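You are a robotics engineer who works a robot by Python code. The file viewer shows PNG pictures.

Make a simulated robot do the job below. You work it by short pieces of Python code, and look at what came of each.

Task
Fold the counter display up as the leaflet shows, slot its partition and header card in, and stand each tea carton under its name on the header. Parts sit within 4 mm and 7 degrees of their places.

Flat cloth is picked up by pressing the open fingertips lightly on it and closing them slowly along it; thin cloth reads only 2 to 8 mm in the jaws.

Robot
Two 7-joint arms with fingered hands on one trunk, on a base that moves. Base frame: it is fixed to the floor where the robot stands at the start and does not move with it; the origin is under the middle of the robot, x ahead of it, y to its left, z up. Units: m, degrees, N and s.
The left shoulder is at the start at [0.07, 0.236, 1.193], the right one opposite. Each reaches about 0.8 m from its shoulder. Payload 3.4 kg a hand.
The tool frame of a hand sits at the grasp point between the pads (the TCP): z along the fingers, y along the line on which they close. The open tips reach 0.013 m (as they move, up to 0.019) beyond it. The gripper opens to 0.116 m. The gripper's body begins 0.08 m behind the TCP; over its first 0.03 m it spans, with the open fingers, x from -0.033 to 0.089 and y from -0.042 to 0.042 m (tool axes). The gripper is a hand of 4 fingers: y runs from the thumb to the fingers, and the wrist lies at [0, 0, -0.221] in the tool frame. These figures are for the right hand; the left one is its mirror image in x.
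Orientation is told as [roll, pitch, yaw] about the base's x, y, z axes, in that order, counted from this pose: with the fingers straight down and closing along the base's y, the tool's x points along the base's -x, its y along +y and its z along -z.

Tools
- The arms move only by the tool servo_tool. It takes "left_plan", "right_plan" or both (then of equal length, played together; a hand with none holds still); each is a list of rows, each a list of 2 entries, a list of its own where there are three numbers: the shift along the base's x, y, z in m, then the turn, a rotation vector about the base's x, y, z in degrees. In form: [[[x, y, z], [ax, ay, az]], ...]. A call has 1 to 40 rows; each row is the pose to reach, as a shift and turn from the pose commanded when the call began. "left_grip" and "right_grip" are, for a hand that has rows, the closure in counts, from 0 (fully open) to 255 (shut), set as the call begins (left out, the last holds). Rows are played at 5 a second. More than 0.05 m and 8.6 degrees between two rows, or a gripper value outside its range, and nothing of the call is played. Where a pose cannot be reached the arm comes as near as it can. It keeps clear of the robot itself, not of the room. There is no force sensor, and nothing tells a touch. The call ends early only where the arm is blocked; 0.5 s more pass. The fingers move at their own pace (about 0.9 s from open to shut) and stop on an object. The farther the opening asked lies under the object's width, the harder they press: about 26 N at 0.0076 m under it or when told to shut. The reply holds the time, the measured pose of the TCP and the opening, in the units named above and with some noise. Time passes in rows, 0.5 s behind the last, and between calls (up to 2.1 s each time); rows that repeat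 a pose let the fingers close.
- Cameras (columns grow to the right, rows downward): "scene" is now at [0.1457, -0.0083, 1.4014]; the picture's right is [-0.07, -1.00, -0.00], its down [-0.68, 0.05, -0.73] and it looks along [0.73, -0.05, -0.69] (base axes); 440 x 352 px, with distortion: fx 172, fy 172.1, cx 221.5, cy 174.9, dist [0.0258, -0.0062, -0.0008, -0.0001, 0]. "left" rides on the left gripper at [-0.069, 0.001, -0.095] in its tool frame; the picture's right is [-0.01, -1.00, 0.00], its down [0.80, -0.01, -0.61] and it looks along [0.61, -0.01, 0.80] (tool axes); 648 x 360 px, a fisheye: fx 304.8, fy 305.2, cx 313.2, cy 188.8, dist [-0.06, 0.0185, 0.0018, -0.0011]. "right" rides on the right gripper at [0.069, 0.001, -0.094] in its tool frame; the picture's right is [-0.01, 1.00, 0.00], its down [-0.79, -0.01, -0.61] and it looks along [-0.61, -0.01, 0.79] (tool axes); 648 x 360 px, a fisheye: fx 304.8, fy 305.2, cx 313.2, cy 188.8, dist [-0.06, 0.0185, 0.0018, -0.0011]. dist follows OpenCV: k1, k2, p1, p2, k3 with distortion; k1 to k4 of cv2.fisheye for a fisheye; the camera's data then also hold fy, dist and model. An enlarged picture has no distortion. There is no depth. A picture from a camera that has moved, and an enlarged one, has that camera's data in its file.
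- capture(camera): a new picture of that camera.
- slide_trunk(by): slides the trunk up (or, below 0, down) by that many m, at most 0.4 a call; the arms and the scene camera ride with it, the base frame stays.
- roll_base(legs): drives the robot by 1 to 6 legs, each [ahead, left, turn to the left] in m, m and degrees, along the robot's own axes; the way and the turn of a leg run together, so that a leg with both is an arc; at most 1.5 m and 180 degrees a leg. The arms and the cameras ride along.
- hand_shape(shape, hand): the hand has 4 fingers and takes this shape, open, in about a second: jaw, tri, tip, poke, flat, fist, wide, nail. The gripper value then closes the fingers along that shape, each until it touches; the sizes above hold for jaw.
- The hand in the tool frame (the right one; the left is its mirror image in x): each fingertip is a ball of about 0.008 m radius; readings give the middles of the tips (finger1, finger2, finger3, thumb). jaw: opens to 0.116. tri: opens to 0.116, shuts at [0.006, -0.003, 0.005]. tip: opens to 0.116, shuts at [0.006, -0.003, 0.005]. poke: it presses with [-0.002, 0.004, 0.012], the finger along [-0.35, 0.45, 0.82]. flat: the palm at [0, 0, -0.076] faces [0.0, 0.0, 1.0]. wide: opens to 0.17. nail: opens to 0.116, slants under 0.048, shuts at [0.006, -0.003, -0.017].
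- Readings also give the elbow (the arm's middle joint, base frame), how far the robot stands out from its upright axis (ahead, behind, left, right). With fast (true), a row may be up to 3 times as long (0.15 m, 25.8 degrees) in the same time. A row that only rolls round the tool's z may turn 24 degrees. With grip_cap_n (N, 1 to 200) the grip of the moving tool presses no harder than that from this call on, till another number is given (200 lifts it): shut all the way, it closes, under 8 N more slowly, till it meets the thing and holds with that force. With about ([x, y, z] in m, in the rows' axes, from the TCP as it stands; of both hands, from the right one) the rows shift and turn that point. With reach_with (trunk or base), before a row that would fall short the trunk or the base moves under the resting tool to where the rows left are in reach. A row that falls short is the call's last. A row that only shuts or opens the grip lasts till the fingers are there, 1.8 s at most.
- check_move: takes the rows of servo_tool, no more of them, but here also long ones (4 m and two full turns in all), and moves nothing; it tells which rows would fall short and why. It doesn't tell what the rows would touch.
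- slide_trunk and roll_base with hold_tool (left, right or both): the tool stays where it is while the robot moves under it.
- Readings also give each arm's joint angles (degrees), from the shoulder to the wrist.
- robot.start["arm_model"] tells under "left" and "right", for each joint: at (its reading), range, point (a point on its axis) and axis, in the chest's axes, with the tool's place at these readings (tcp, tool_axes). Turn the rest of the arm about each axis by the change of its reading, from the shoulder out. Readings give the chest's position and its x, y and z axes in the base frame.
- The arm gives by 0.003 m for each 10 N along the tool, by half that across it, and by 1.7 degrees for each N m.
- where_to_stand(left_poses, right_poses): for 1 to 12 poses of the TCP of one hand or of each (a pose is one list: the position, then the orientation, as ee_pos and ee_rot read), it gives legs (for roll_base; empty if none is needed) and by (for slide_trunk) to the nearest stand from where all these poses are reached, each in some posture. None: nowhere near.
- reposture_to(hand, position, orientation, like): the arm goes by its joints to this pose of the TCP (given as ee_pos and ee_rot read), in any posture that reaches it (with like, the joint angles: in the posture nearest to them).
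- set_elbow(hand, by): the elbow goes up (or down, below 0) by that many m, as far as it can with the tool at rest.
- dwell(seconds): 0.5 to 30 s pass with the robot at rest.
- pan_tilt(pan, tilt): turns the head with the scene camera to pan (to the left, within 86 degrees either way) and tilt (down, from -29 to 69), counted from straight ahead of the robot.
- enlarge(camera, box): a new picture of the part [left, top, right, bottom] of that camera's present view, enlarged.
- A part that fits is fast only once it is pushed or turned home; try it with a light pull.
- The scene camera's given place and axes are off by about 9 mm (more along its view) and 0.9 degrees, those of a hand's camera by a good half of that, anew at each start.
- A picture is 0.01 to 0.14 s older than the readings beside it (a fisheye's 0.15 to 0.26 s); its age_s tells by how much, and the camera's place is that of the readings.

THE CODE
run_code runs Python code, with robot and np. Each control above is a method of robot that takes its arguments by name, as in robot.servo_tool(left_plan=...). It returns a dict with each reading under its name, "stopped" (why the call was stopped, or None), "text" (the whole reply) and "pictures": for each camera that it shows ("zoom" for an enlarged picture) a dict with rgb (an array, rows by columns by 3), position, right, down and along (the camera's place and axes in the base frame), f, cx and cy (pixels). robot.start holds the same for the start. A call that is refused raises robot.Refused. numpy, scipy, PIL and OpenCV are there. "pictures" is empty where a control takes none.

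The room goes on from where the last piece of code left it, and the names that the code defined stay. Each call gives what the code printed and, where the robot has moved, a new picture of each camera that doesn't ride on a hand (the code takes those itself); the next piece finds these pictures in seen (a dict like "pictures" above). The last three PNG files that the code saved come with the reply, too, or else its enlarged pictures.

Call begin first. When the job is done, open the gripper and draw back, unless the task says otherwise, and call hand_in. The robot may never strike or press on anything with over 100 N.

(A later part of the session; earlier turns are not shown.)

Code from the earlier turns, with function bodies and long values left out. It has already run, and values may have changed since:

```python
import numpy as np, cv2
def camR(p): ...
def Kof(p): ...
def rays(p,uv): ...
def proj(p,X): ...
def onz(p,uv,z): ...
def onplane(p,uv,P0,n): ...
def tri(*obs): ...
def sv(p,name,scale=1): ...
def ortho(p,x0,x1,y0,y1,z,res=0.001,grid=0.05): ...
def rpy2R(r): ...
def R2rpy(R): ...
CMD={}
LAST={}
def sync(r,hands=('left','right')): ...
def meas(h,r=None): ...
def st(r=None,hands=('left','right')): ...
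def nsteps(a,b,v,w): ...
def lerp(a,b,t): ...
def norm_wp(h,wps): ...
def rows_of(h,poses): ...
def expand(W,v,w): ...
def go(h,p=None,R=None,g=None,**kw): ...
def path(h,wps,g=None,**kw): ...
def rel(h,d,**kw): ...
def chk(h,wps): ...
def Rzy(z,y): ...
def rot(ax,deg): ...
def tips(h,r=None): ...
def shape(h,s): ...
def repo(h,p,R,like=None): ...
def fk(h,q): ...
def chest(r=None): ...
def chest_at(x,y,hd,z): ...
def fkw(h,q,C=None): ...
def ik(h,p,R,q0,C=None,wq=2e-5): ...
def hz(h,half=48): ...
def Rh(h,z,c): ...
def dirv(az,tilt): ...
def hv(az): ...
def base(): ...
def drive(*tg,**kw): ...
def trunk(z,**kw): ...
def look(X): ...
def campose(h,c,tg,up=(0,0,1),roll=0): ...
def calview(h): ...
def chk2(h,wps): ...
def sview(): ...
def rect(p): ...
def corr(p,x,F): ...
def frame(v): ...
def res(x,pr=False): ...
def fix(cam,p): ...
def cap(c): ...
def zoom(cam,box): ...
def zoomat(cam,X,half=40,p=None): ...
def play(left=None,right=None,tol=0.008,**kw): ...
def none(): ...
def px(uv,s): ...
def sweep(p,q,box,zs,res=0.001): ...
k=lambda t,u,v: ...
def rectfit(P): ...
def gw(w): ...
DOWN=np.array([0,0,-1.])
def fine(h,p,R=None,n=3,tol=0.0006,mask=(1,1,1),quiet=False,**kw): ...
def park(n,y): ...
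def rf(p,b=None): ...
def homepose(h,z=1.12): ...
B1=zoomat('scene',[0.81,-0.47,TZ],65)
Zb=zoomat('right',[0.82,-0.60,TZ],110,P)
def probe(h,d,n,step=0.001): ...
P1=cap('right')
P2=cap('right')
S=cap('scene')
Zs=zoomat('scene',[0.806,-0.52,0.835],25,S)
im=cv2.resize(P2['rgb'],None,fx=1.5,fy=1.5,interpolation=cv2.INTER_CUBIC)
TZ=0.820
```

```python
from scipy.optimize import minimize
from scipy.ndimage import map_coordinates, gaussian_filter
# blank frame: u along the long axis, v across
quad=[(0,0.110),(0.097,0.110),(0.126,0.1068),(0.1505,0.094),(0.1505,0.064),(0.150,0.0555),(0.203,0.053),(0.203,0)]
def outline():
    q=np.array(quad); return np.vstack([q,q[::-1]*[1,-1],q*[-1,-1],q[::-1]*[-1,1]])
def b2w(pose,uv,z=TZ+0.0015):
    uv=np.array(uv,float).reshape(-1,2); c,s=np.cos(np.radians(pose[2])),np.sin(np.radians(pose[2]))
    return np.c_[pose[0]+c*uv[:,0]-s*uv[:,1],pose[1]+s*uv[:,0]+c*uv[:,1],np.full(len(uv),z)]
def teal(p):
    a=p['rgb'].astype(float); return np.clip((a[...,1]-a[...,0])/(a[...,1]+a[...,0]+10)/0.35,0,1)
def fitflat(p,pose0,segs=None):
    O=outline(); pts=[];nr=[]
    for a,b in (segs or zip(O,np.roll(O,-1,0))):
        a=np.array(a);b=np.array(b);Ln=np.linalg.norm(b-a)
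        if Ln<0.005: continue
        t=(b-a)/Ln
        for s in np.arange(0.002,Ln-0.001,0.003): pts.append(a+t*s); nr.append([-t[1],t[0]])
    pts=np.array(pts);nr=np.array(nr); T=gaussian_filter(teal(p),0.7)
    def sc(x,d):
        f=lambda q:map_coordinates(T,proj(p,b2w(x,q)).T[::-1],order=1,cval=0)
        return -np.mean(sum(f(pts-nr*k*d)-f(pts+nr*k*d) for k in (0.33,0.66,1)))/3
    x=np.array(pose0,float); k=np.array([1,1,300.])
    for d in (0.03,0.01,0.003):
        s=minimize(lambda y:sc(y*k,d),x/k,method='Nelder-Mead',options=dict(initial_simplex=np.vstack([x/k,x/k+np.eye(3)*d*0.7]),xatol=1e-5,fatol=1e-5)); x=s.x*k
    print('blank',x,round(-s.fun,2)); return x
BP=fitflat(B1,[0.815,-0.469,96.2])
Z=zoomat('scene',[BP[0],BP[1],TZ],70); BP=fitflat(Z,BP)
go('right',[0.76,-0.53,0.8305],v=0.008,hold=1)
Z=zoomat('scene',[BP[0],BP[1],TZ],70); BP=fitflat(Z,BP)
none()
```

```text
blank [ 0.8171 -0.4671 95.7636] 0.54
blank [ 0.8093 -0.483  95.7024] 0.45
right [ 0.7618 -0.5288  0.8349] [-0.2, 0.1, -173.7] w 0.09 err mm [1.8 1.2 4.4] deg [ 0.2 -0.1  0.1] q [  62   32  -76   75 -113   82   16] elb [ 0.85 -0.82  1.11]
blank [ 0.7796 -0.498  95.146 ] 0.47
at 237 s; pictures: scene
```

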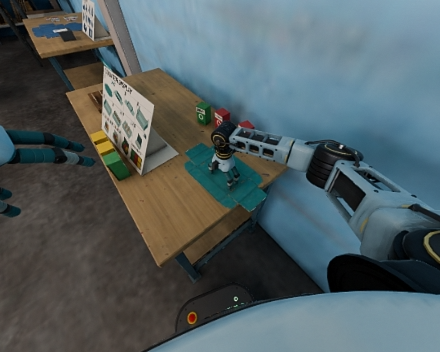

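```python
def seeblank(half=75):
    global BP
    Z=zoomat('scene',[BP[0],BP[1],TZ],half); BP=fitflat(Z,BP); return Z
def drag(tgt,gain=1.15,h='right',zc=0.831,off=90,v=0.008):
    global BP
    d=np.array(tgt,float)-BP; m=d*gain; lead=(m-d)/2
    R1=Rh(h,DOWN,hv(BP[2]-off)); R2=Rh(h,DOWN,hv(BP[2]+m[2]-off))
    p1=BP[:2]-lead[:2]; p2=p1+m[:2]
    c=CMD[h][0]
    path(h,[([c[0],c[1],max(c[2],0.846)],None),([*p1,0.846],R1)],v=0.02,quiet=True)
    go(h,[*p1,zc],v=0.006,quiet=True,hold=1)
    go(h,[*p2,zc],R2,v=v,w=3,quiet=True,hold=1,tol=0.012)
    BP=np.array(tgt,float); return seeblank()
drag([0.74,-0.55,93])
drag([0.60,-0.555,92])
look([0.5,-0.55,0.82])
Z=drag([0.48,-0.555,91.4]); sv(Z,'a.png',2); st()
```

```text
blank [ 0.7539 -0.5294 93.8127] 0.45
blank [ 0.6277 -0.5572 92.4075] 0.49
blank [ 0.4799 -0.5556 90.7884] 0.43
left [ 0.3607 -0.5394  1.1707] [-13.6, -14.6, 94.9] w 0.1154 err mm [-0.7  1.7  1.6] deg [-0.   0.1  0. ] q [112  67 -80 129 -77  94  -3] elb [ 0.03 -0.64  1.27]
right [ 0.4702 -0.5542  0.835 ] [-0.1, 0.0, -179.0] w 0.0897 err mm [1.3 0.6 4. ] deg [ 0.1  0.  -0.2] q [  59   -3  -82   72 -123   88   53] elb [ 0.7  -0.75  1.08]
at 260 s; pictures: scene, a.png
```

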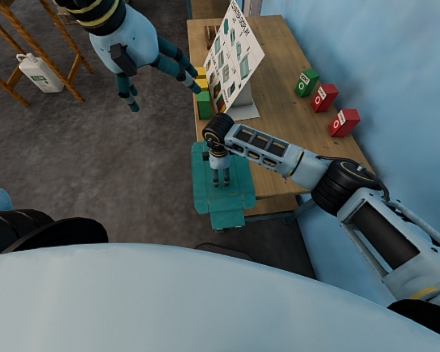

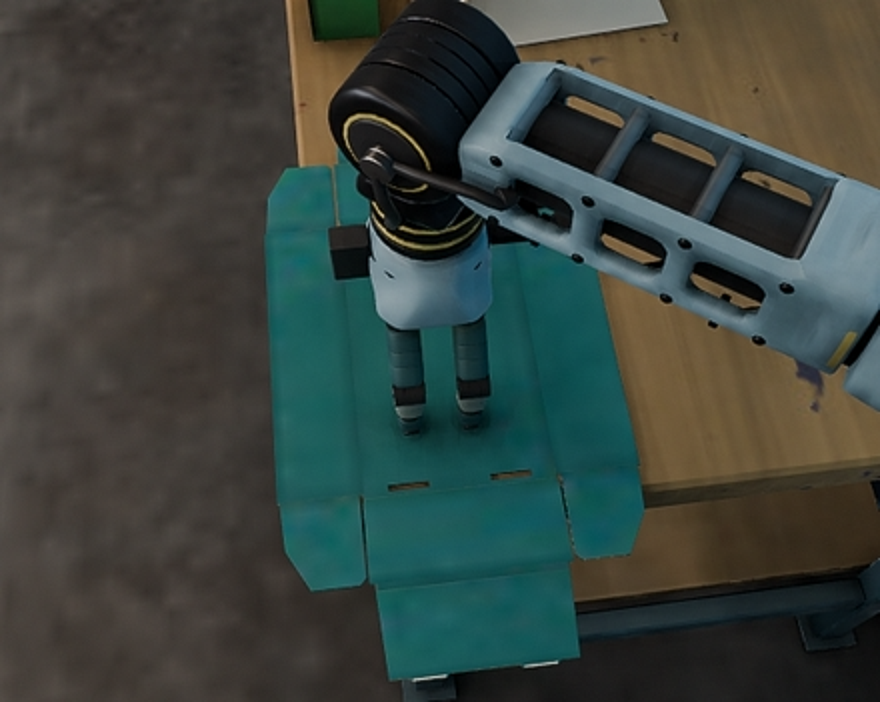

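```python
print(onz(Z,px([[288,10],[298,160],[645,487],[878,461]],2),TZ))
Z=drag([0.455,-0.555,91.2])
Rhold=Rh('right',dirv(180,20),hv(0))
Rpush=Rh('left',dirv(0,50),[0,0,1])
print(Rhold,Rpush)
chk2('right',[([0.47,-0.555,0.86],Rhold),([0.47,-0.555,0.84],Rhold)])
chk2('left',[([0.30,-0.555,1.0],Rpush),([0.30,-0.555,0.82],Rpush),([0.36,-0.555,0.82],Rpush),([0.40,-0.555,0.88],Rpush)])
chk2('left',[([0.30,-0.555,1.0],Rpush@rot([0,0,1],90)),([0.30,-0.555,1.0],Rpush@rot([0,0,1],180))])
none()
```

```text
[[ 0.3934 -0.2434  0.82  ]
 [ 0.3945 -0.3917  0.82  ]
 [ 0.5932 -0.6631  0.82  ]
 [ 0.7399 -0.6619  0.82  ]]
blank [ 0.4522 -0.5543 91.3179] 0.43
[[ 0.9397  0.     -0.342 ]
 [ 0.     -1.      0.    ]
 [-0.342  -0.     -0.9397]] [[-0.6428 -0.      0.766 ]
 [-0.      1.      0.    ]
 [-0.766   0.     -0.6428]]
2 every row is in reach
6 left hand would fall short: row 4, 5, 6 (row 4: joint 3, 7 at its end (1 is at the shoulder); short by 0.076 m and 0.0 degrees; another posture of the arm reaches the last pose; with reach_with the robot looks for a place from which the rows are in reach)
6 left hand would fall short: row 1, 2, 3, 4, 5 (row 1: joint 4 at its end (1 is at the shoulder); short by 0.009 m and 7.0 degrees; another posture of the arm reaches the last pose; with reach_with the robot looks for a place from which the rows are in reach)
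at 264 s; pictures: scene
```

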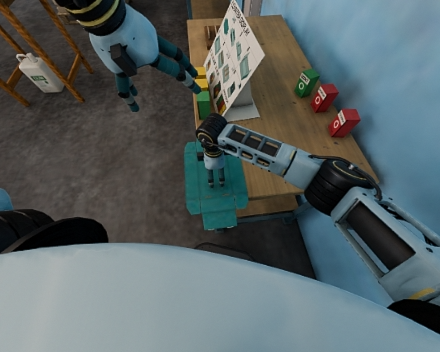

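```python
Rpush=Rh('left',dirv(0,50),[-1,0,0])
chk2('left',[([0.30,-0.555,1.05],Rh('left',dirv(20,20),hv(170))),([0.29,-0.555,0.95],Rpush),([0.29,-0.555,0.82],Rpush),([0.36,-0.555,0.82],Rpush),([0.38,-0.555,0.88],Rpush)])
q,e=ik('left',np.array([0.29,-0.555,0.82]),Rpush,LAST['r']['left_joint angles']); print(q,e,fkw('left',q)[2][3])
none()
```

```text
6 every row is in reach
[  61.7653   84.0693 -110.1659  106.3112  -26.4623   29.3351  -21.8816] 3.084752447150982e-05 [-0.0241 -0.7087  1.1823]
at 264 s; pictures: scene
```

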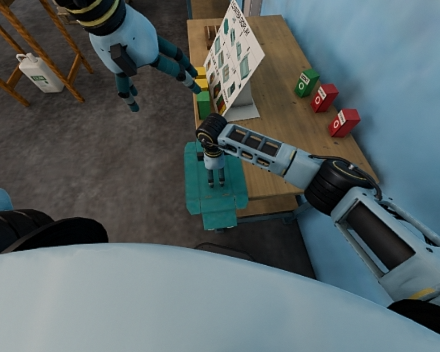

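```python
ZC=0.8287   # height of a tip's middle when it touches the card
def tcp_for(X,R,w): return np.array(X,float)-R@np.array(w,float)
def wrow(h,side=1): return np.array([(0.019 if h=='right' else -0.019)*side,0,0.005])   # camera-side row
def bf(u,v,z): return b2w(BP,[[u,v]],z)[0]
# v>0 is toward -x now (left of +u)
hd=BP[2]
Rhold=Rh('right',dirv(hd+90,20),hv(hd-90))
rel('right',[0,0,0.02],v=0.01,quiet=True)
go('right',tcp_for(bf(0,-0.015,0.84),Rhold,wrow('right')),Rhold,v=0.01,quiet=True)
go('right',tcp_for(bf(0,-0.015,ZC-0.0035),Rhold,wrow('right')),v=0.005,hold=1)
def pushpose(h,H,out,th,r,e,extra=0.0):
    # H: point on the crease, out: unit vector outward, th: wall angle, e: elevation of the fingers
    t=np.radians(th); up=np.array([0,0,1.]); d=out*np.cos(t)+up*np.sin(t); n=out*np.sin(t)-up*np.cos(t)
    z=-out*np.cos(np.radians(e))-up*np.sin(np.radians(e)); R=Rh(h,z,-up+out)
    return tcp_for(H+r*d+(0.0088+extra)*n,R,wrow(h)),R
H=bf(0,0.0595,TZ+0.001); out=hv(hd+90)
p0,Rp=pushpose('left',H,out,-8,0.043,22)
W=[([0.29,-0.555,1.05],Rh('left',dirv(20,20),hv(170))),(p0+out*0.05+[0,0,0.08],Rp),(p0+out*0.05,Rp)]
assert chk2('left',W+[pushpose('left',H,out,t,0.043,22+t*0.18) for t in (0,30,60,90,100)])
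path('left',W,g=gw(0.07),v=0.035)
go('left',p0,v=0.015,hold=1)
sv(zoomat('scene',H+[0,0,0.03],60),'a.png',2); sv(cap('left'),'b.png')
```

```text
right [ 0.4499 -0.5547  0.841 ] [-0.2, -19.6, -178.7] w 0.0891 err mm [-1.2 -0.4  4.6] deg [ 0.2 -0.4 -0.1] q [  53    5  -74   77 -115   78   45] elb [ 0.74 -0.78  1.06]
10 every row is in reach
left [ 0.303  -0.5571  0.8275] [-0.1, 68.0, -179.1] w 0.0702 err mm [-0.9  0.6  1.7] deg [ 0.   0.  -0.3] q [  63   78 -122   96   14   45  -60] elb [-0.01 -0.69  1.17]
left [ 0.3541 -0.5555  0.8271] [-0.3, 67.9, -178.9] w 0.0702 err mm [0.2 1.  1.3] deg [0.1 0.1 0.1] q [  62   73 -119   99   17   37  -60] elb [ 0.01 -0.67  1.16]
at 275 s; pictures: scene, a.png, b.png
```

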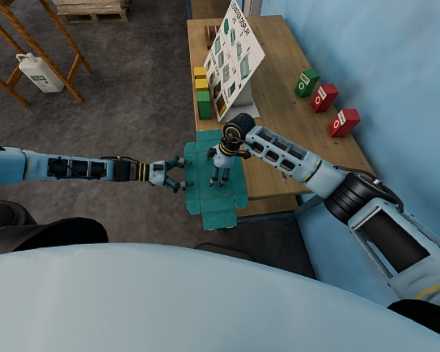

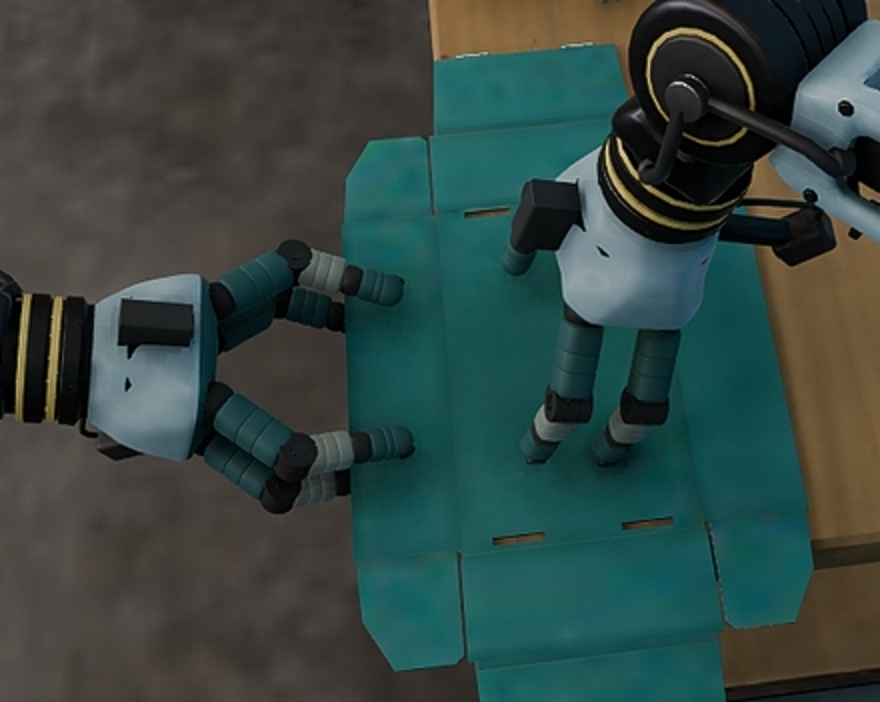

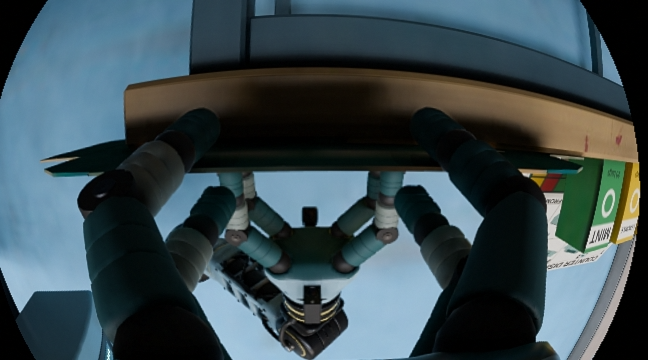

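```python
ef=lambda t:22+max(t,0)*0.18
path('left',[pushpose('left',H,out,t,0.043,ef(t)) for t in range(-4,51,6)],hold=1); st(hands=['right'])
sv(zoomat('scene',H+[0.02,0,0.03],55),'a.png',2); print(LAST['r']['left_fingertips'])
```

```text
left [ 0.3647 -0.5552  0.8681] [-0.4, 59.1, -178.9] w 0.07 err mm [0.8 1.1 1. ] deg [ 0.2 -0.1  0.1] q [  80   80 -126  114   -8   23  -32] elb [-0.01 -0.69  1.18]
right [ 0.4496 -0.5544  0.8414] [0.0, -19.4, -178.9] w 0.0896 err mm [-1.5 -0.1  5. ] deg [ 0.  -0.6 -0.2] q [  53    5  -74   77 -115   78   45] elb [ 0.73 -0.78  1.06]
[[-0.0189, 0.0435, 0.0045], [0.0188, 0.0428, 0.0052], [0.0191, -0.0422, 0.0049], [-0.0181, -0.0426, 0.0046]]
at 278 s; pictures: scene, a.png
```

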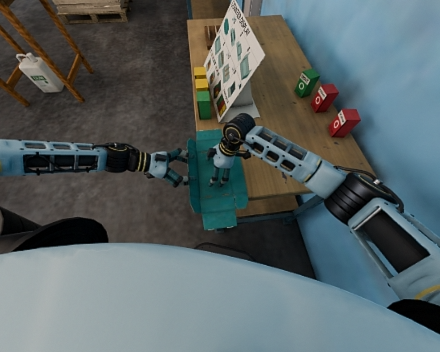

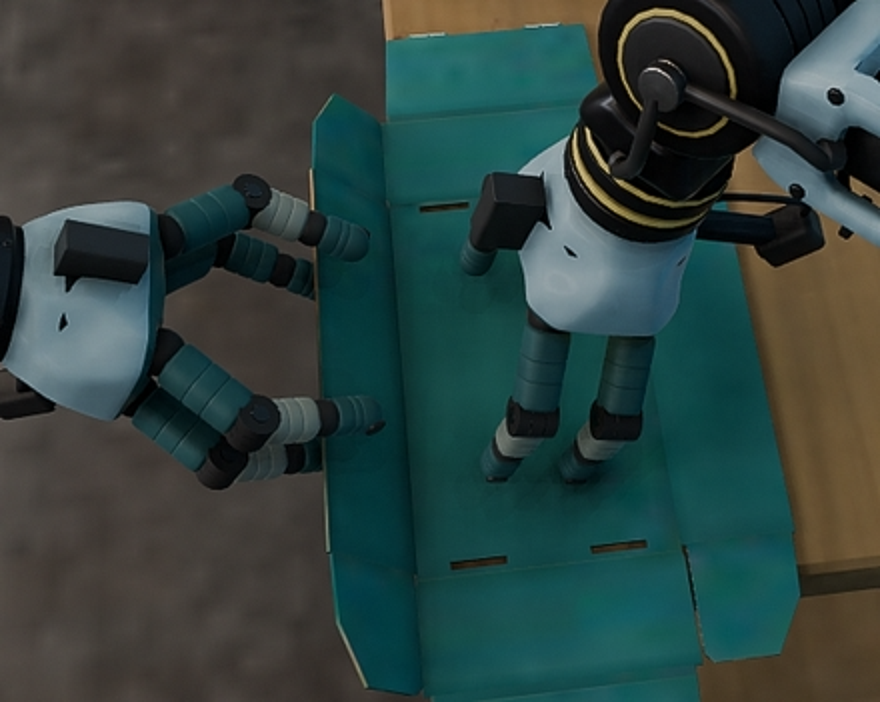

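```python
path('left',[pushpose('left',H,out,t,0.042,ef(t)) for t in range(57,106,6)],hold=2); st(hands=['right'])
Z1=zoomat('scene',H+[0.02,0,0.03],55)
path('left',[pushpose('left',H,out,t,0.044,ef(t)) for t in range(99,30,-10)],hold=2)
Z2=zoomat('scene',H+[0.02,0,0.03],55)
def drawwall(p,s,H,out,ths,L=0.097,r=0.0505):
    im=cv2.resize(p['rgb'],None,fx=s,fy=s,interpolation=cv2.INTER_CUBIC); ax=np.cross([0,0,1],out)
    for th in ths:
        d=out*np.cos(np.radians(th))+np.array([0,0,1])*np.sin(np.radians(th))
        for sg in (-1,1):
            u=proj(p,H+r*d+sg*ax*L)[0]*s+(s-1)/2; cv2.circle(im,tuple(np.round(u).astype(int)),2,(255,0,0) if th%90 else (255,255,0),-1)
    for sg in (-1,1):
        u=proj(p,H+sg*ax*L)[0]*s+(s-1)/2; cv2.circle(im,tuple(np.round(u).astype(int)),2,(255,255,0),-1)
    return im
sv(np.hstack([drawwall(z,1.6,H,out,range(0,181,15)) for z in (Z1,Z2)]),'a.png')
```

```text
left [ 0.4042 -0.5548  0.8822] [-0.2, 49.0, -179.0] w 0.07 err mm [0.4 0.6 0.7] deg [ 0.1  0.1 -0.2] q [  88   74 -126  120  -60   16   27] elb [ 0.01 -0.66  1.2 ]
right [ 0.4497 -0.5544  0.841 ] [-0.1, -19.4, -178.8] w 0.09 err mm [-1.4 -0.1  4.6] deg [ 0.1 -0.6 -0.2] q [  52    4  -74   77 -116   78   44] elb [ 0.73 -0.78  1.06]
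left [ 0.3587 -0.5554  0.8621] [0.0, 61.1, -178.9] w 0.0701 err mm [0.8 1.  1.2] deg [ 0.  -0.1 -0.2] q [  58   80 -105  110  -10   26  -34] elb [-0.01 -0.7   1.17]
at 283 s; pictures: scene, a.png
```

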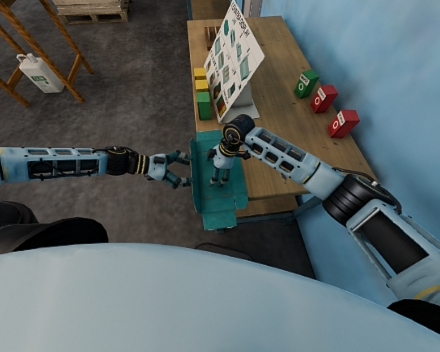

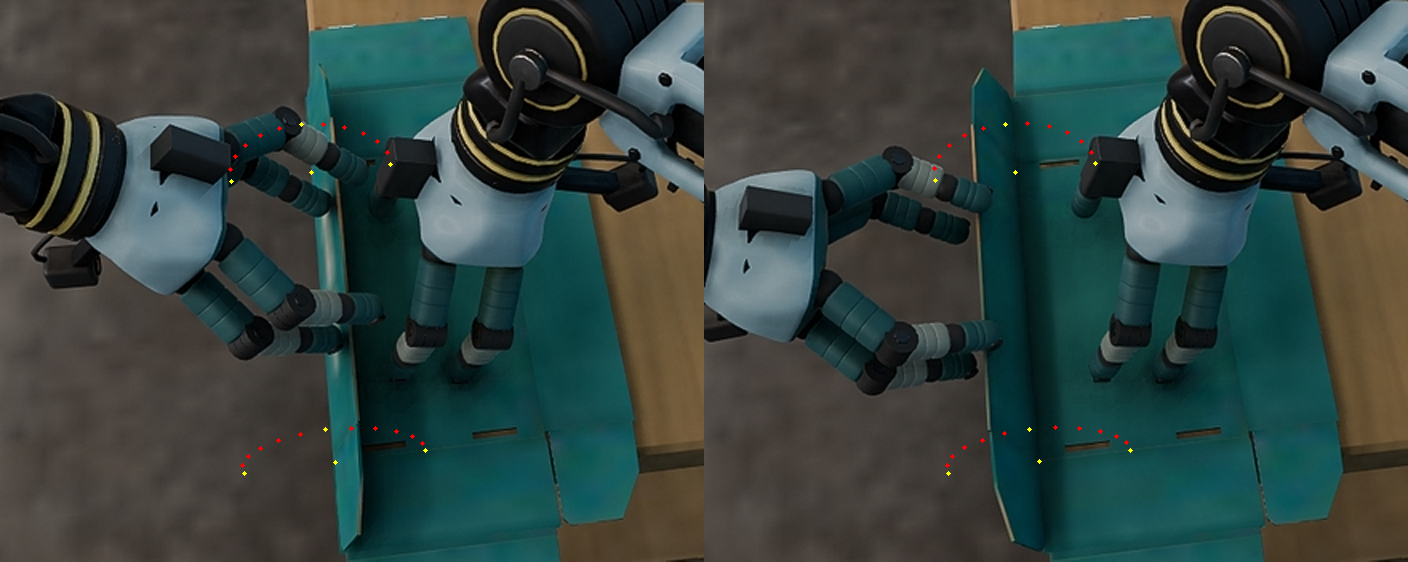

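```python
def hold(h,X,R,press=0.003):
    X=np.array(X,float)
    rel(h,[0,0,0.013],v=0.008,quiet=True)
    go(h,tcp_for([X[0],X[1],0.838],R,wrow(h)),R,v=0.012,w=4,quiet=True)
    go(h,tcp_for([X[0],X[1],ZC-press],R,wrow(h)),v=0.005,hold=1)
hold('right',bf(0,-0.035,0),Rh('right',dirv(hd+90,28),hv(hd-90)))
ef2=lambda t:min(ef(t),36)
W=[pushpose('left',H,out,t,0.041,ef2(t)) for t in list(range(50,141,6))]
assert chk2('left',W)
path('left',W,hold=3); st(hands=['right'])
Z1=zoomat('scene',H+[0.02,0,0.03],55)
path('left',[pushpose('left',H,out,t,0.043,ef2(t)) for t in range(130,55,-10)],hold=2)
Z2=zoomat('scene',H+[0.02,0,0.03],55)
sv(np.hstack([drawwall(z,1.6,H,out,range(0,181,15)) for z in (Z1,Z2)]),'a.png')
```

```text
right [ 0.4741 -0.5525  0.8431] [0.1, -28.0, -178.7] w 0.0905 err mm [1.3 1.3 4.1] deg [-0.1 -0.   0. ] q [  49   11  -69   79 -110   74   37] elb [ 0.76 -0.8   1.05]
16 every row is in reach
left [ 0.423  -0.5528  0.8731] [0.0, 53.8, -179.0] w 0.0696 err mm [-2.6  2.1  0.7] deg [-0.   0.2 -0.3] q [  76   71 -117  116  -44   14    9] elb [ 0.02 -0.66  1.18]
right [ 0.4741 -0.5522  0.8429] [0.2, -27.8, -178.8] w 0.0899 err mm [1.3 1.6 3.9] deg [-0.2 -0.2 -0. ] q [  49   11  -69   79 -109   74   37] elb [ 0.76 -0.79  1.05]
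left [ 0.3709 -0.5556  0.8723] [-0.3, 57.2, -178.9] w 0.0711 err mm [ 1.2  0.6 -0.2] deg [0.2 0.  0. ] q [  65   81 -108  115  -25   22  -16] elb [-0.01 -0.7   1.18]
at 293 s; pictures: scene, a.png
```

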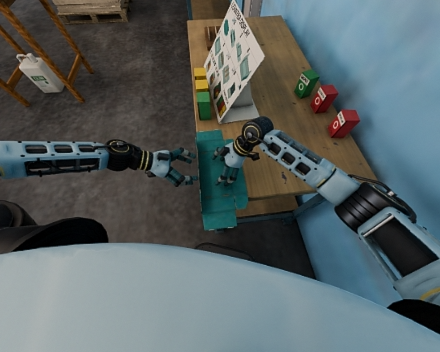

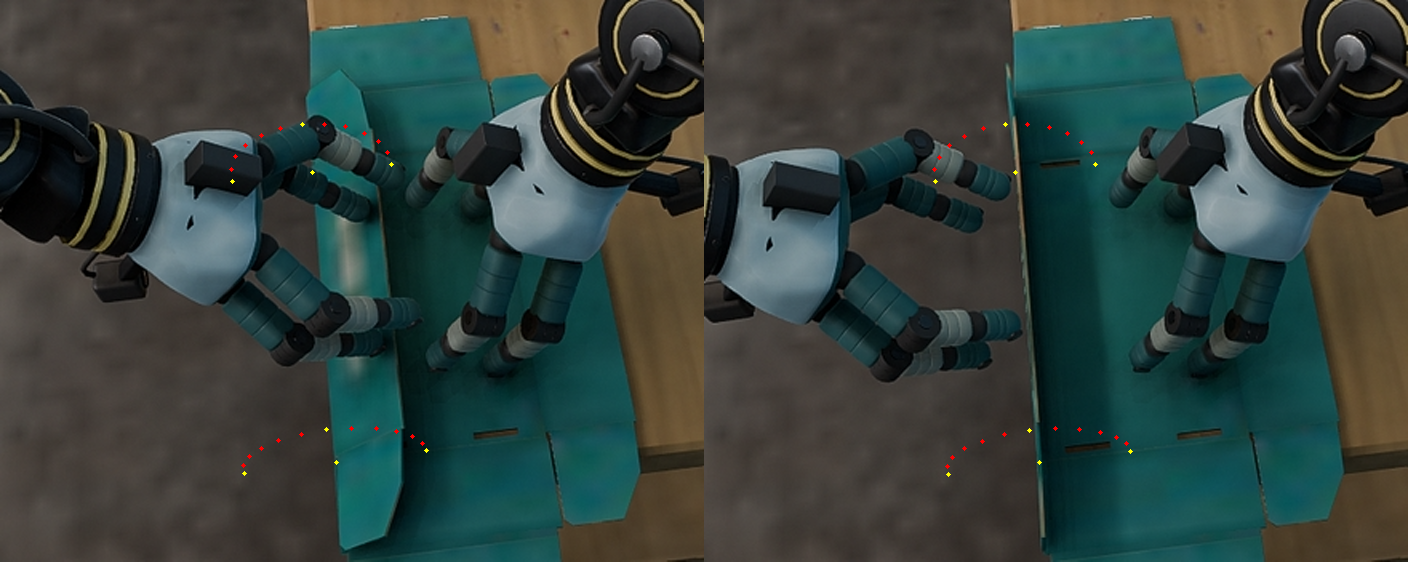

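```python
rel('left',[-0.09,0,0.03],v=0.02,quiet=True)
go('left',[0.20,-0.60,0.93],v=0.03,quiet=True)
rel('right',[0,0,0.10],v=0.015,quiet=True)
Rg=Rh('right',DOWN,hv(hd)); G=bf(0,0.0595-0.003,0.853)
def about(p,R,c,ang,d=(0,0,0)):
    Q=rot([0,0,1],ang); return Q@(np.array(p)-c)+c+np.array(d),Q@R
c0=bf(0,0,0.82)
W=[(G+[0.03,0,0.10],Rg),(G+[0,0,0.05],Rg)]
assert chk2('right',W+[(G,Rg)]+[about(G,Rg,c0,-a,(0,0,0.015)) for a in range(30,181,30)])
path('right',W,g=gw(0.04),quiet=True)
go('right',G,v=0.012,hold=1)
sv(cap('right'),'a.png')
```

```text
11 every row is in reach
right [ 0.3959 -0.5554  0.8535] [0.0, 0.1, -88.9] w 0.0411 err mm [0.2 0.2 0.5] deg [ 0.1  0.  -0.2] q [  66  -16  -89   61 -114   85  -32] elb [ 0.64 -0.74  1.11]
at 303 s; pictures: scene, a.png
```

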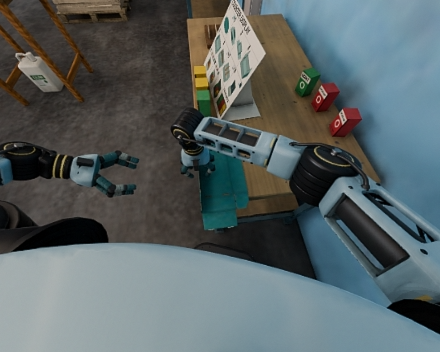

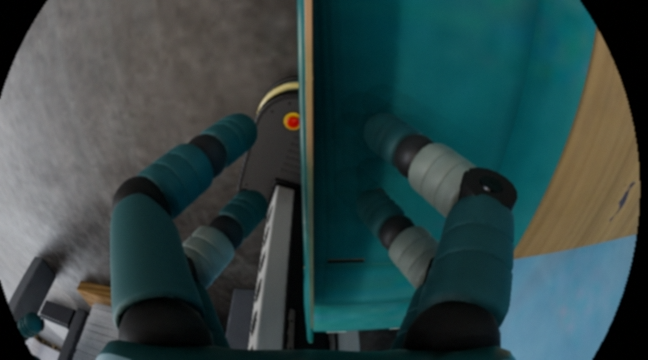

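```python
r=go('right',g=255,cap_n=15,hold=3); print(r['right_fingertips'])
rel('right',[0,0,0.003],v=0.003,quiet=True)
path('right',[about(G,Rg,c0,-a,(0.02*min(a,30)/30,0,0.003)) for a in range(6,91,6)],hold=1)
sv(zoomat('scene',c0,75),'a.png',1.5)
```

```text
right [ 0.3958 -0.5554  0.8535] [-0.1, 0.1, -88.9] w 0.0012 err mm [0.1 0.2 0.5] deg [ 0.1  0.1 -0.2] q [  66  -16  -89   61 -114   85  -32] elb [ 0.64 -0.74  1.11]
[[0.0188, 0.0099, 0.0046], [-0.0198, 0.0072, 0.0026], [-0.0189, -0.0058, 0.0011], [0.0191, -0.0033, 0.003]]
right [ 0.471  -0.4987  0.855 ] [0.0, 0.0, -178.8] w 0.0013 err mm [ 0.1 -0.9 -1. ] deg [ 0.   0.  -0.1] q [  66  -12  -81   52 -117   86   43] elb [ 0.67 -0.74  1.11]
at 310 s; pictures: scene, a.png
```

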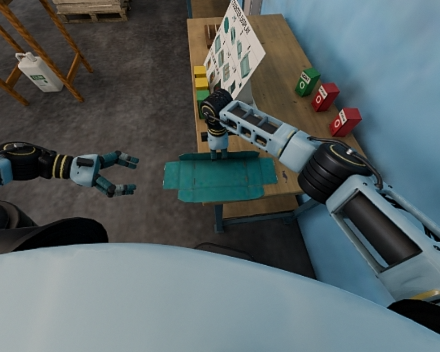

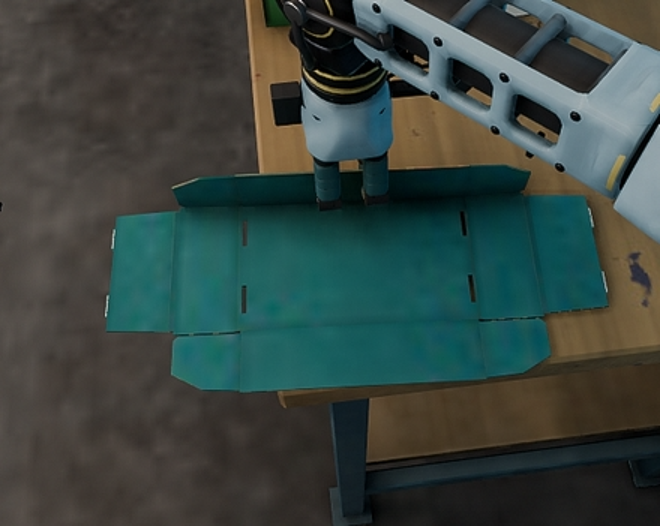

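```python
path('right',[about(G,Rg,c0,-a,(0.02,0,0.003)) for a in range(96,181,6)]+[about(G,Rg,c0,-180,(0.003,0,0.002)),about(G,Rg,c0,-180,(0.003,0,0.0))],v=0.01,hold=1)
go('right',g=gw(0.04),hold=2,quiet=True)
rel('right',[0,0,0.07],v=0.015,quiet=True)
go('right',[0.56,-0.555,0.96],Rh('right',DOWN,hv(0)),g=gw(0.09),quiet=True)
Z=zoomat('scene',c0,70)
O=outline(); segs=[(a,b) for a,b in zip(O,np.roll(O,-1,0)) if (a[1]>-0.056 and b[1]>-0.056)]
BP=fitflat(Z,[0.455,-0.554,91.3],segs)
def overlay(p,s,lines,col=(255,0,0)):
    im=cv2.resize(p['rgb'],None,fx=s,fy=s,interpolation=cv2.INTER_CUBIC)
    for Ln in lines:
        for u in proj(p,Ln)*s+(s-1)/2: cv2.circle(im,tuple(np.round(u).astype(int)),2,col,-1)
    return im
FL=np.array([[0.0972,0.0595],[0.0972,-0.0595],[-0.0972,-0.0595],[-0.0972,0.0595]])
sv(overlay(Z,2,[b2w(BP,FL),b2w(BP,O)]),'a.png')
```

```text
right [ 0.5121 -0.5514  0.8531] [-0.1, 0.1, 91.3] w 0.0014 err mm [0.4 1.6 0.1] deg [-0.1 -0.1 -0. ] q [  52    2  -69   79 -131   98  137] elb [ 0.72 -0.77  1.05]
blank [ 0.4521 -0.5491 86.1243] 0.53
at 321 s; pictures: scene, a.png
```

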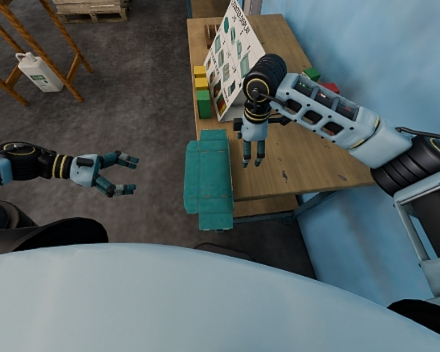

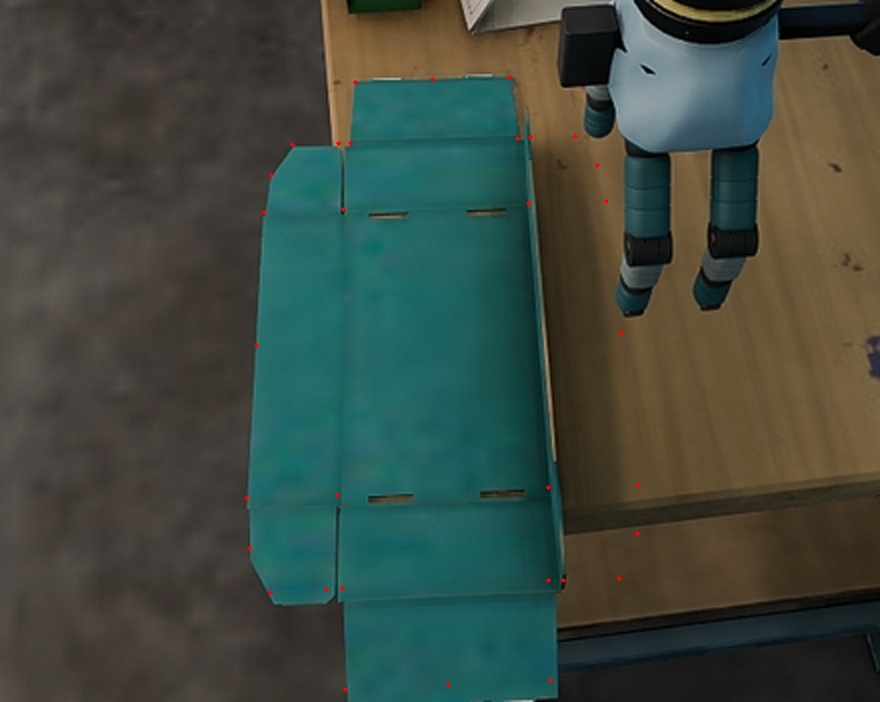

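```python
quad=[(a*1.0136,b*1.0136) for a,b in quad]; FL=FL*1.0136; HV=0.0603; HU=0.1006
SL=np.array([[0.0954,0.0313],[0.0954,-0.0313],[-0.0954,-0.0313],[-0.0954,0.0313]])
def fit2d(model,W):
    model=np.array(model)[:,:2];W=np.array(W)[:,:2]; a=model-model.mean(0); b=W-W.mean(0)
    th=np.arctan2((a[:,0]*b[:,1]-a[:,1]*b[:,0]).sum(),(a*b).sum()); Q=rot([0,0,1],np.degrees(th))[:2,:2]
    c=W.mean(0)-Q@model.mean(0); print('fit',c,np.degrees(th),'res mm',np.round(1000*np.abs(model@Q.T+c-W).max(),1)); return np.array([*c,np.degrees(th)])
BP=fit2d(SL,onz(Z,px([[388,216],[487,213],[502,494],[390,498]],2),TZ+0.001))
hd=BP[2]; H=bf(0,HV,TZ+0.001); out=hv(hd+90)
Rv=Rh('right',DOWN,hv(hd-90))
X=bf(0,-0.021,0.94)
path('right',[(X,Rv),([X[0],X[1],0.845],Rv)],v=0.02,quiet=True)
go('right',[X[0],X[1],0.8305],v=0.005,hold=1)
p0,Rp=pushpose('left',H,out,-8,0.043,24)
W=[(p0+out*0.05+[0,0,0.03],Rp),(p0+out*0.04,Rp),(p0,Rp)]
W2=[pushpose('left',H,out,t,0.043 if t<60 else 0.041,24) for t in range(-4,141,6)]
assert chk2('left',W+W2[::2])
path('left',W,v=0.02)
path('left',W2[:17],hold=1); st(hands=['right'])
sv(drawwall(zoomat('scene',H+[0.02,0,0.03],55),1.6,H,out,range(0,181,15),L=0.0985,r=0.051),'a.png')
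```

```text
fit [ 0.4532 -0.5535] 86.2784186360472 res mm 0.5
right [ 0.4745 -0.5534  0.8344] [0.0, -0.1, 176.5] w 0.0877 err mm [0.4 1.5 3.9] deg [0.  0.1 0.2] q [  63   -2  -87   72 -117   86   59] elb [ 0.71 -0.75  1.09]
16 every row is in reach
left [ 0.3551 -0.5452  0.8255] [0.6, 66.0, 176.8] w 0.0712 err mm [ 0.2  1.9 -0.2] deg [-0.2  0.  -0. ] q [  62   71 -114   96    4   40  -48] elb [ 0.01 -0.67  1.15]
left [ 0.3894 -0.5469  0.8817] [-0.2, 65.9, 176.2] w 0.071 err mm [0.6 2.4 0. ] deg [0.1 0.1 0.1] q [  70   76 -114  108   -5   32  -35] elb [ 0.   -0.68  1.17]
right [ 0.4737 -0.5524  0.8334] [-0.2, 0.0, 176.4] w 0.0894 err mm [-0.4  2.5  2.9] deg [ 0.2 -0.   0.1] q [  62   -2  -86   73 -118   86   59] elb [ 0.71 -0.75  1.09]
at 332 s; pictures: scene, a.png
```

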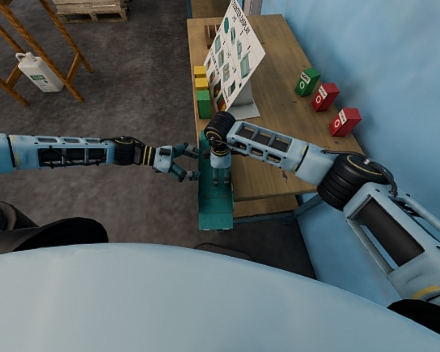

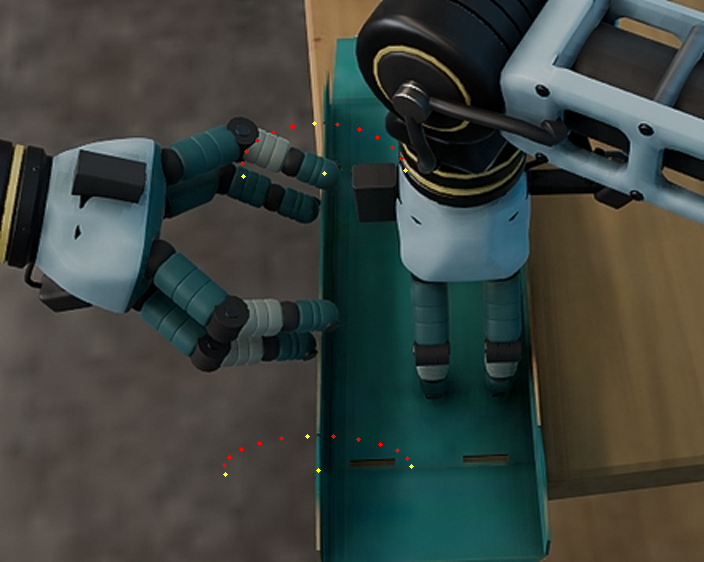

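```python
path('left',W2[17:]+[pushpose('left',H,out,138,0.041,24)],hold=3); st(hands=['right'])
Z1=zoomat('scene',H+[0.02,0,0.03],55)
path('left',[pushpose('left',H,out,t,0.043,24) for t in range(130,55,-10)],hold=2)
rel('left',[-0.06,0,0.02],quiet=True)
Z2=zoomat('scene',H+[0.04,0,0.03],62)
sv(np.hstack([drawwall(z,1.6,H,out,range(0,181,15),L=0.0985,r=0.051) for z in (Z1,Z2)]),'a.png')
```

```text
left [ 0.4218 -0.5485  0.8753] [0.1, 65.9, 176.4] w 0.0699 err mm [1.1 2.9 0.9] deg [-0.   0.1  0. ] q [  71   70 -115  108   -1   27  -37] elb [ 0.02 -0.65  1.16]
right [ 0.4739 -0.5534  0.8343] [-0.1, 0.2, 176.4] w 0.0886 err mm [-0.2  1.5  3.8] deg [ 0.1 -0.2  0.1] q [  62   -2  -86   72 -118   86   59] elb [ 0.71 -0.75  1.09]
left [ 0.3686 -0.5464  0.8754] [-0.1, 66.0, 176.1] w 0.0701 err mm [1.5 1.5 2.2] deg [ 0.  -0.  -0.1] q [  71   77 -116  106   -3   35  -38] elb [-0.   -0.68  1.17]
at 338 s; pictures: scene, a.png
```

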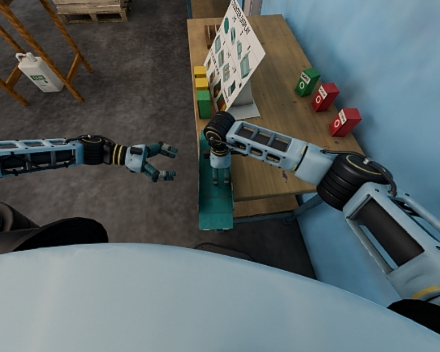

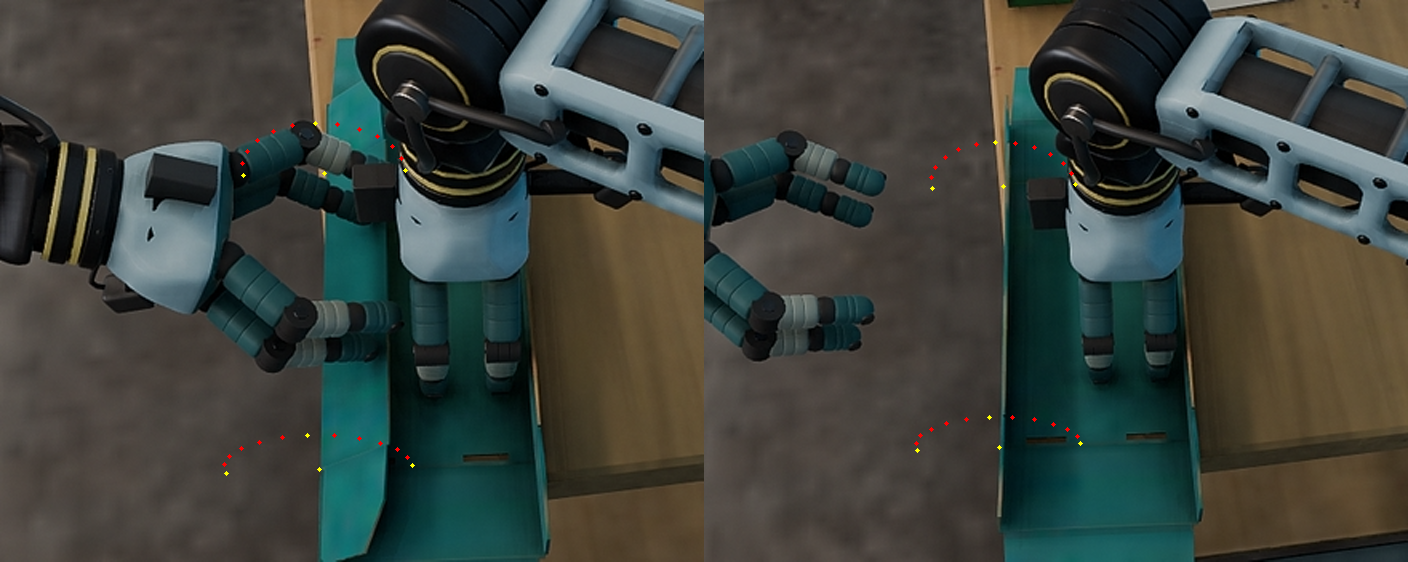

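```python
go('left',[0.17,-0.62,0.95],v=0.03,quiet=True)
c0=bf(0,0,0.82); p,R=CMD['right']
W=[about(p,R,c0,a,(0.04*a/100,-0.01*a/100,0)) for a in range(4,101,4)]
assert chk2('right',W[::4])
path('right',W,hold=1,tol=0.012)
sv(zoomat('scene',[0.49,-0.56,0.82],70),'a.png',1.6)
```

```text
7 every row is in reach
right [ 0.4898 -0.5426  0.8332] [0.1, 0.1, -84.5] w 0.0884 err mm [-1.1  0.   2.7] deg [ 0.1 -0.1 -0.8] q [  70    0  -94   71 -108   80  -40] elb [ 0.72 -0.74  1.11]
at 346 s; pictures: scene, a.png
```

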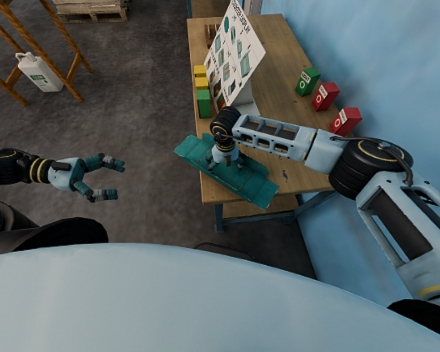

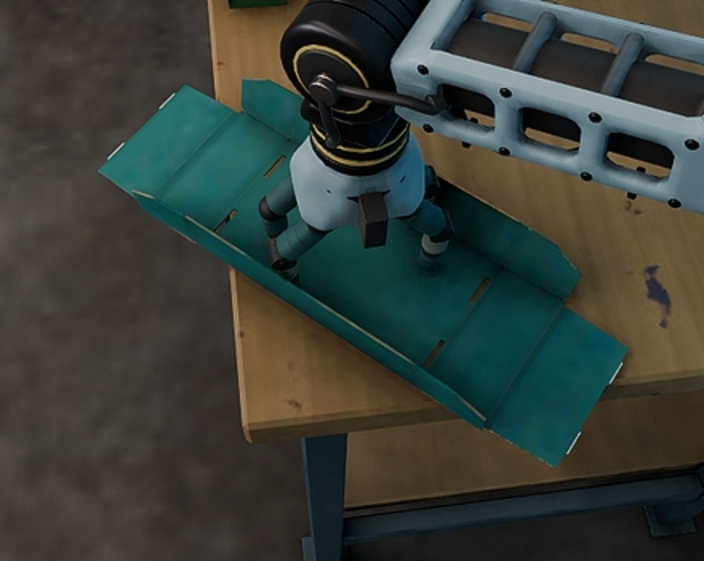

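```python
rel('right',[0,0,0.09],v=0.012,quiet=True)
go('right',[0.66,-0.52,0.98],quiet=True)
def findslots(p,guess):
    res=0.0005; x0,x1,y0,y1=guess[0]-0.16,guess[0]+0.16,guess[1]-0.16,guess[1]+0.16
    im=ortho(p,x0,x1,y0,y1,TZ+0.0008,res,grid=0); T=teal({'rgb':im})
    n,lab,stt,cen=cv2.connectedComponentsWithStats((T<0.62*np.median(T[T>0.5])).astype(np.uint8))
    P=[]
    for i in range(1,n):
        if not 80<stt[i,4]<600: continue
        yy,xx=np.nonzero(lab==i); ev=np.linalg.eigvalsh(np.cov(xx,yy)); Ln=np.sqrt(12*ev[1])*res
        if 0.019<Ln<0.030: P.append([x1-cen[i,1]*res,y1-cen[i,0]*res])
    P=np.array(P); M=b2w(guess,SL)[:,:2]; D=np.linalg.norm(M[:,None]-P[None],axis=2); ok=D.min(1)<0.028
    print('slots',ok.sum(),end=' '); x=fit2d(SL[ok],P[D.argmin(1)[ok]]); x[2]=guess[2]+(x[2]-guess[2]+180)%360-180; return x
Z=zoomat('scene',[0.49,-0.56,0.82],62)
BP=findslots(Z,[0.495,-0.56,143])
sv(overlay(Z,1.6,[b2w(BP,FL),b2w(BP,SL)]),'a.png')
```

```text
slots 3 fit [ 0.4905 -0.5405] 141.87572882546445 res mm 0.6
at 350 s; pictures: scene, a.png
```

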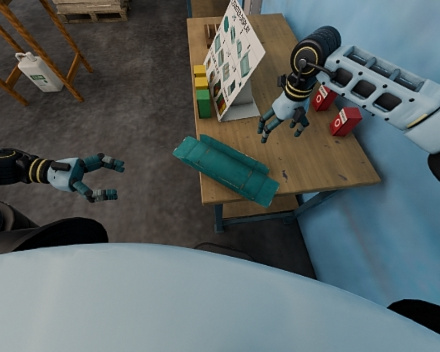

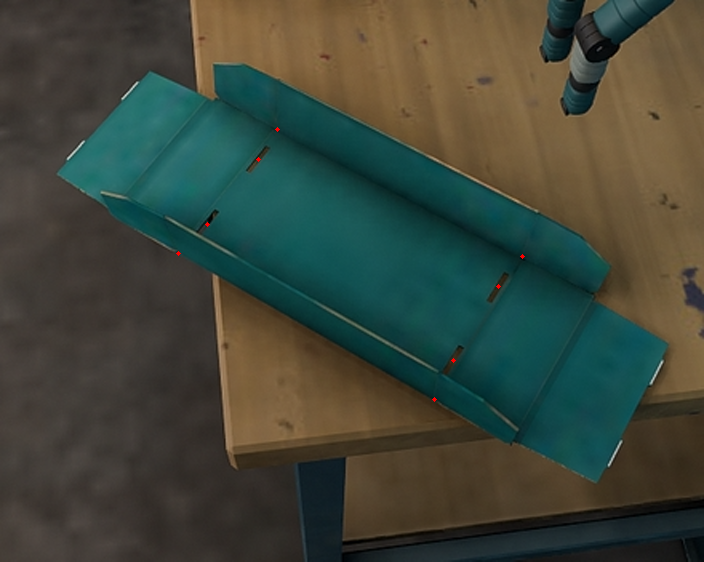

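```python
def movetray(tgt,side=1,h='right',camoff=-180,zg=0.853,lean=0.003,mid=(0,0,0)):
    global BP
    Rg=Rh(h,DOWN,hv(BP[2]+camoff)); G=bf(0,side*(HV-lean),zg); c0=bf(0,0,TZ)
    d=np.array(tgt,float)-BP; n=max(2,int(np.ceil(max(abs(d[2])/6,np.linalg.norm(d[:2])/0.01))))
    W0=[(G+[0,0,0.07],Rg)]
    W=[about(G,Rg,c0,d[2]*i/n,np.array([d[0]*i/n,d[1]*i/n,0.003])+np.array(mid)*np.sin(np.pi*i/n)) for i in range(0,n+1)]
    assert chk2(h,W0+[(G,Rg)]+W[::4]+W[-1:])
    path(h,W0,g=gw(0.035),quiet=True); go(h,G,v=0.012,hold=1,quiet=True)
    r=go(h,g=255,cap_n=15,hold=3,quiet=True); t=np.array(r[h+'_fingertips'])
    print('pinch',r[h+'_grip_width'],'skew',np.degrees(((t[0,1]+t[3,1])-(t[1,1]+t[2,1]))/2/0.038))
    path(h,W+[(W[-1][0]-[0,0,0.003],W[-1][1])],hold=1,quiet=True)
    go(h,g=gw(0.035),hold=2,quiet=True); rel(h,[0,0,0.07],v=0.015,quiet=True); BP=np.array(tgt,float)
movetray([0.495,-0.565,180])
go('right',[0.68,-0.52,0.98],quiet=True)
Z=zoomat('scene',[0.49,-0.56,0.82],62)
BP=findslots(Z,BP)
sv(overlay(Z,1.6,[b2w(BP,FL),b2w(BP,SL)]),'a.png')
```

```text
7 every row is in reach
pinch 0.0 skew 0.07538918356984536
slots 2 fit [ 0.4938 -0.5623] -179.82669356629918 res mm 0.5
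at 367 s; pictures: scene, a.png
```

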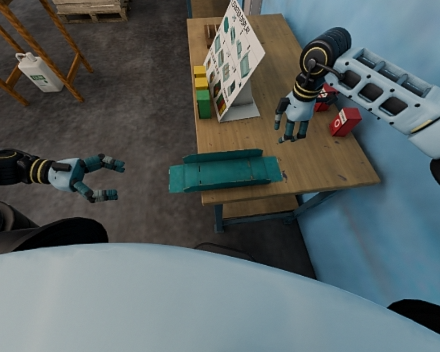

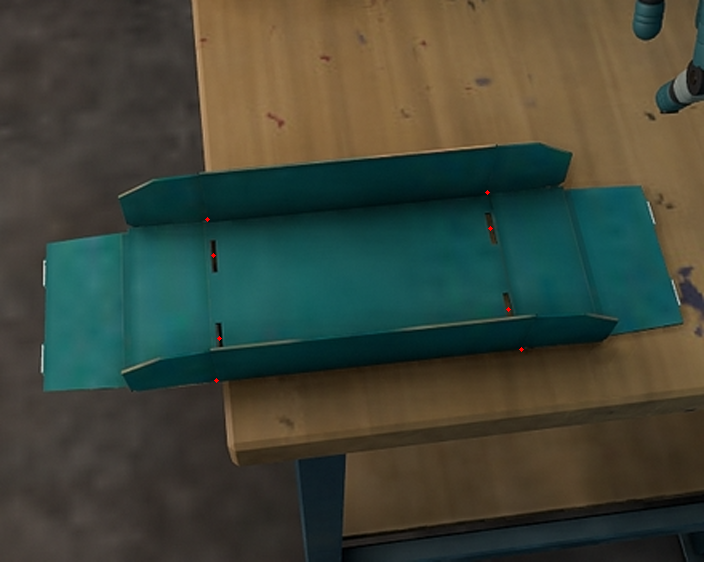

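```python
def holdfloor(h,u,camaz,opening=0.07,press=0.0035,v=0.0):
    Rv=Rh(h,DOWN,hv(camaz)); X=bf(u,v,0.94)
    W=[(X,Rv),([X[0],X[1],0.845],Rv)]; assert chk2(h,W)
    path(h,W,v=0.025,quiet=True,g=gw(opening))
    go(h,[X[0],X[1],0.834-press],v=0.005,hold=1)
holdfloor('right',-0.033,90)
shape('left','wide')
for g in (0,30,60,100,140,170,195,210):
    r=go('left',g=g,quiet=True,hold=1); print(g,r['left_grip_width'],r['left_fingertips'][0],r['left_fingertips'][3])
none()
```

```text
3 every row is in reach
right [ 0.527  -0.5624  0.8334] [0.1, 0.1, -90.0] w 0.0699 err mm [ 0.2 -0.2  2.9] deg [ 0.1 -0.1 -0. ] q [  71    9  -96   82 -108   79  -33] elb [ 0.76 -0.75  1.12]
0 0.1663 [-0.0192, 0.0938, -0.0134] [-0.0184, -0.0908, -0.0112]
30 0.1482 [-0.0187, 0.0833, -0.0057] [-0.0178, -0.0818, -0.0059]
60 0.1313 [-0.0191, 0.0728, 0.0018] [-0.0183, -0.0727, 0.0002]
100 0.1038 [-0.0186, 0.0587, 0.0049] [-0.0176, -0.0588, 0.0045]
140 0.0767 [-0.0193, 0.046, 0.0055] [-0.0188, -0.046, 0.0044]
170 0.0558 [-0.0181, 0.0362, 0.0054] [-0.0187, -0.0361, 0.0048]
195 0.039 [-0.0186, 0.0284, 0.0049] [-0.0186, -0.0282, 0.0047]
210 0.0278 [-0.0186, 0.0228, 0.0051] [-0.0186, -0.0237, 0.0041]
at 383 s; pictures: scene
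```

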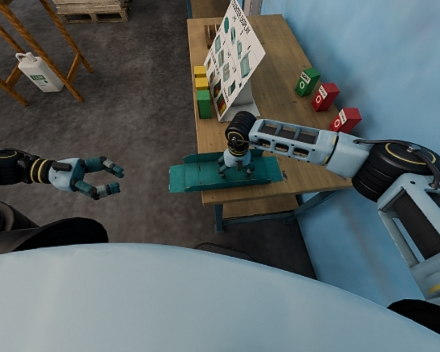

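```python
FZ=TZ+0.0015
def endpose(h,s,u,z,e,v=0.0):
    o=hv(BP[2])*s; up=np.array([0,0,1.]); R=Rh(h,-o*np.cos(np.radians(e))-up*np.sin(np.radians(e)),-up+o)
    return tcp_for(bf(s*u,v,FZ+z),R,wrow(h)),R
W=[endpose('left',1,0.22,0.08,25),endpose('left',1,0.19,0.031,25),endpose('left',1,0.127,0.029,25)]
assert chk2('left',W+[endpose('left',1,0.074,0.029,25)])
path('left',W[:2],g=35,v=0.025,quiet=True); path('left',W[2:],v=0.012,hold=1)
Z1=zoomat('scene',bf(0.1,0,0.85),50)
for g in (80,110,140,170,195): go('left',g=g,quiet=True)
Z2=zoomat('scene',bf(0.1,0,0.85),50); print(LAST['r']['left_fingertips'])
sv(np.hstack([Z1['rgb'],Z2['rgb']]),'a.png',1.5)
```

```text
4 every row is in reach
left [ 0.3713 -0.5602  0.871 ] [0.3, 65.0, -179.4] w 0.1476 err mm [1.  2.4 1.2] deg [-0.1 -0.   0.2] q [  74   79 -122  112    2   28  -43] elb [-0.01 -0.69  1.18]
[[-0.0182, 0.0233, 0.0031], [0.02, 0.0222, 0.0034], [0.0197, -0.0221, 0.0027], [-0.0187, -0.0333, 0.004]]
at 394 s; pictures: scene, a.png
```

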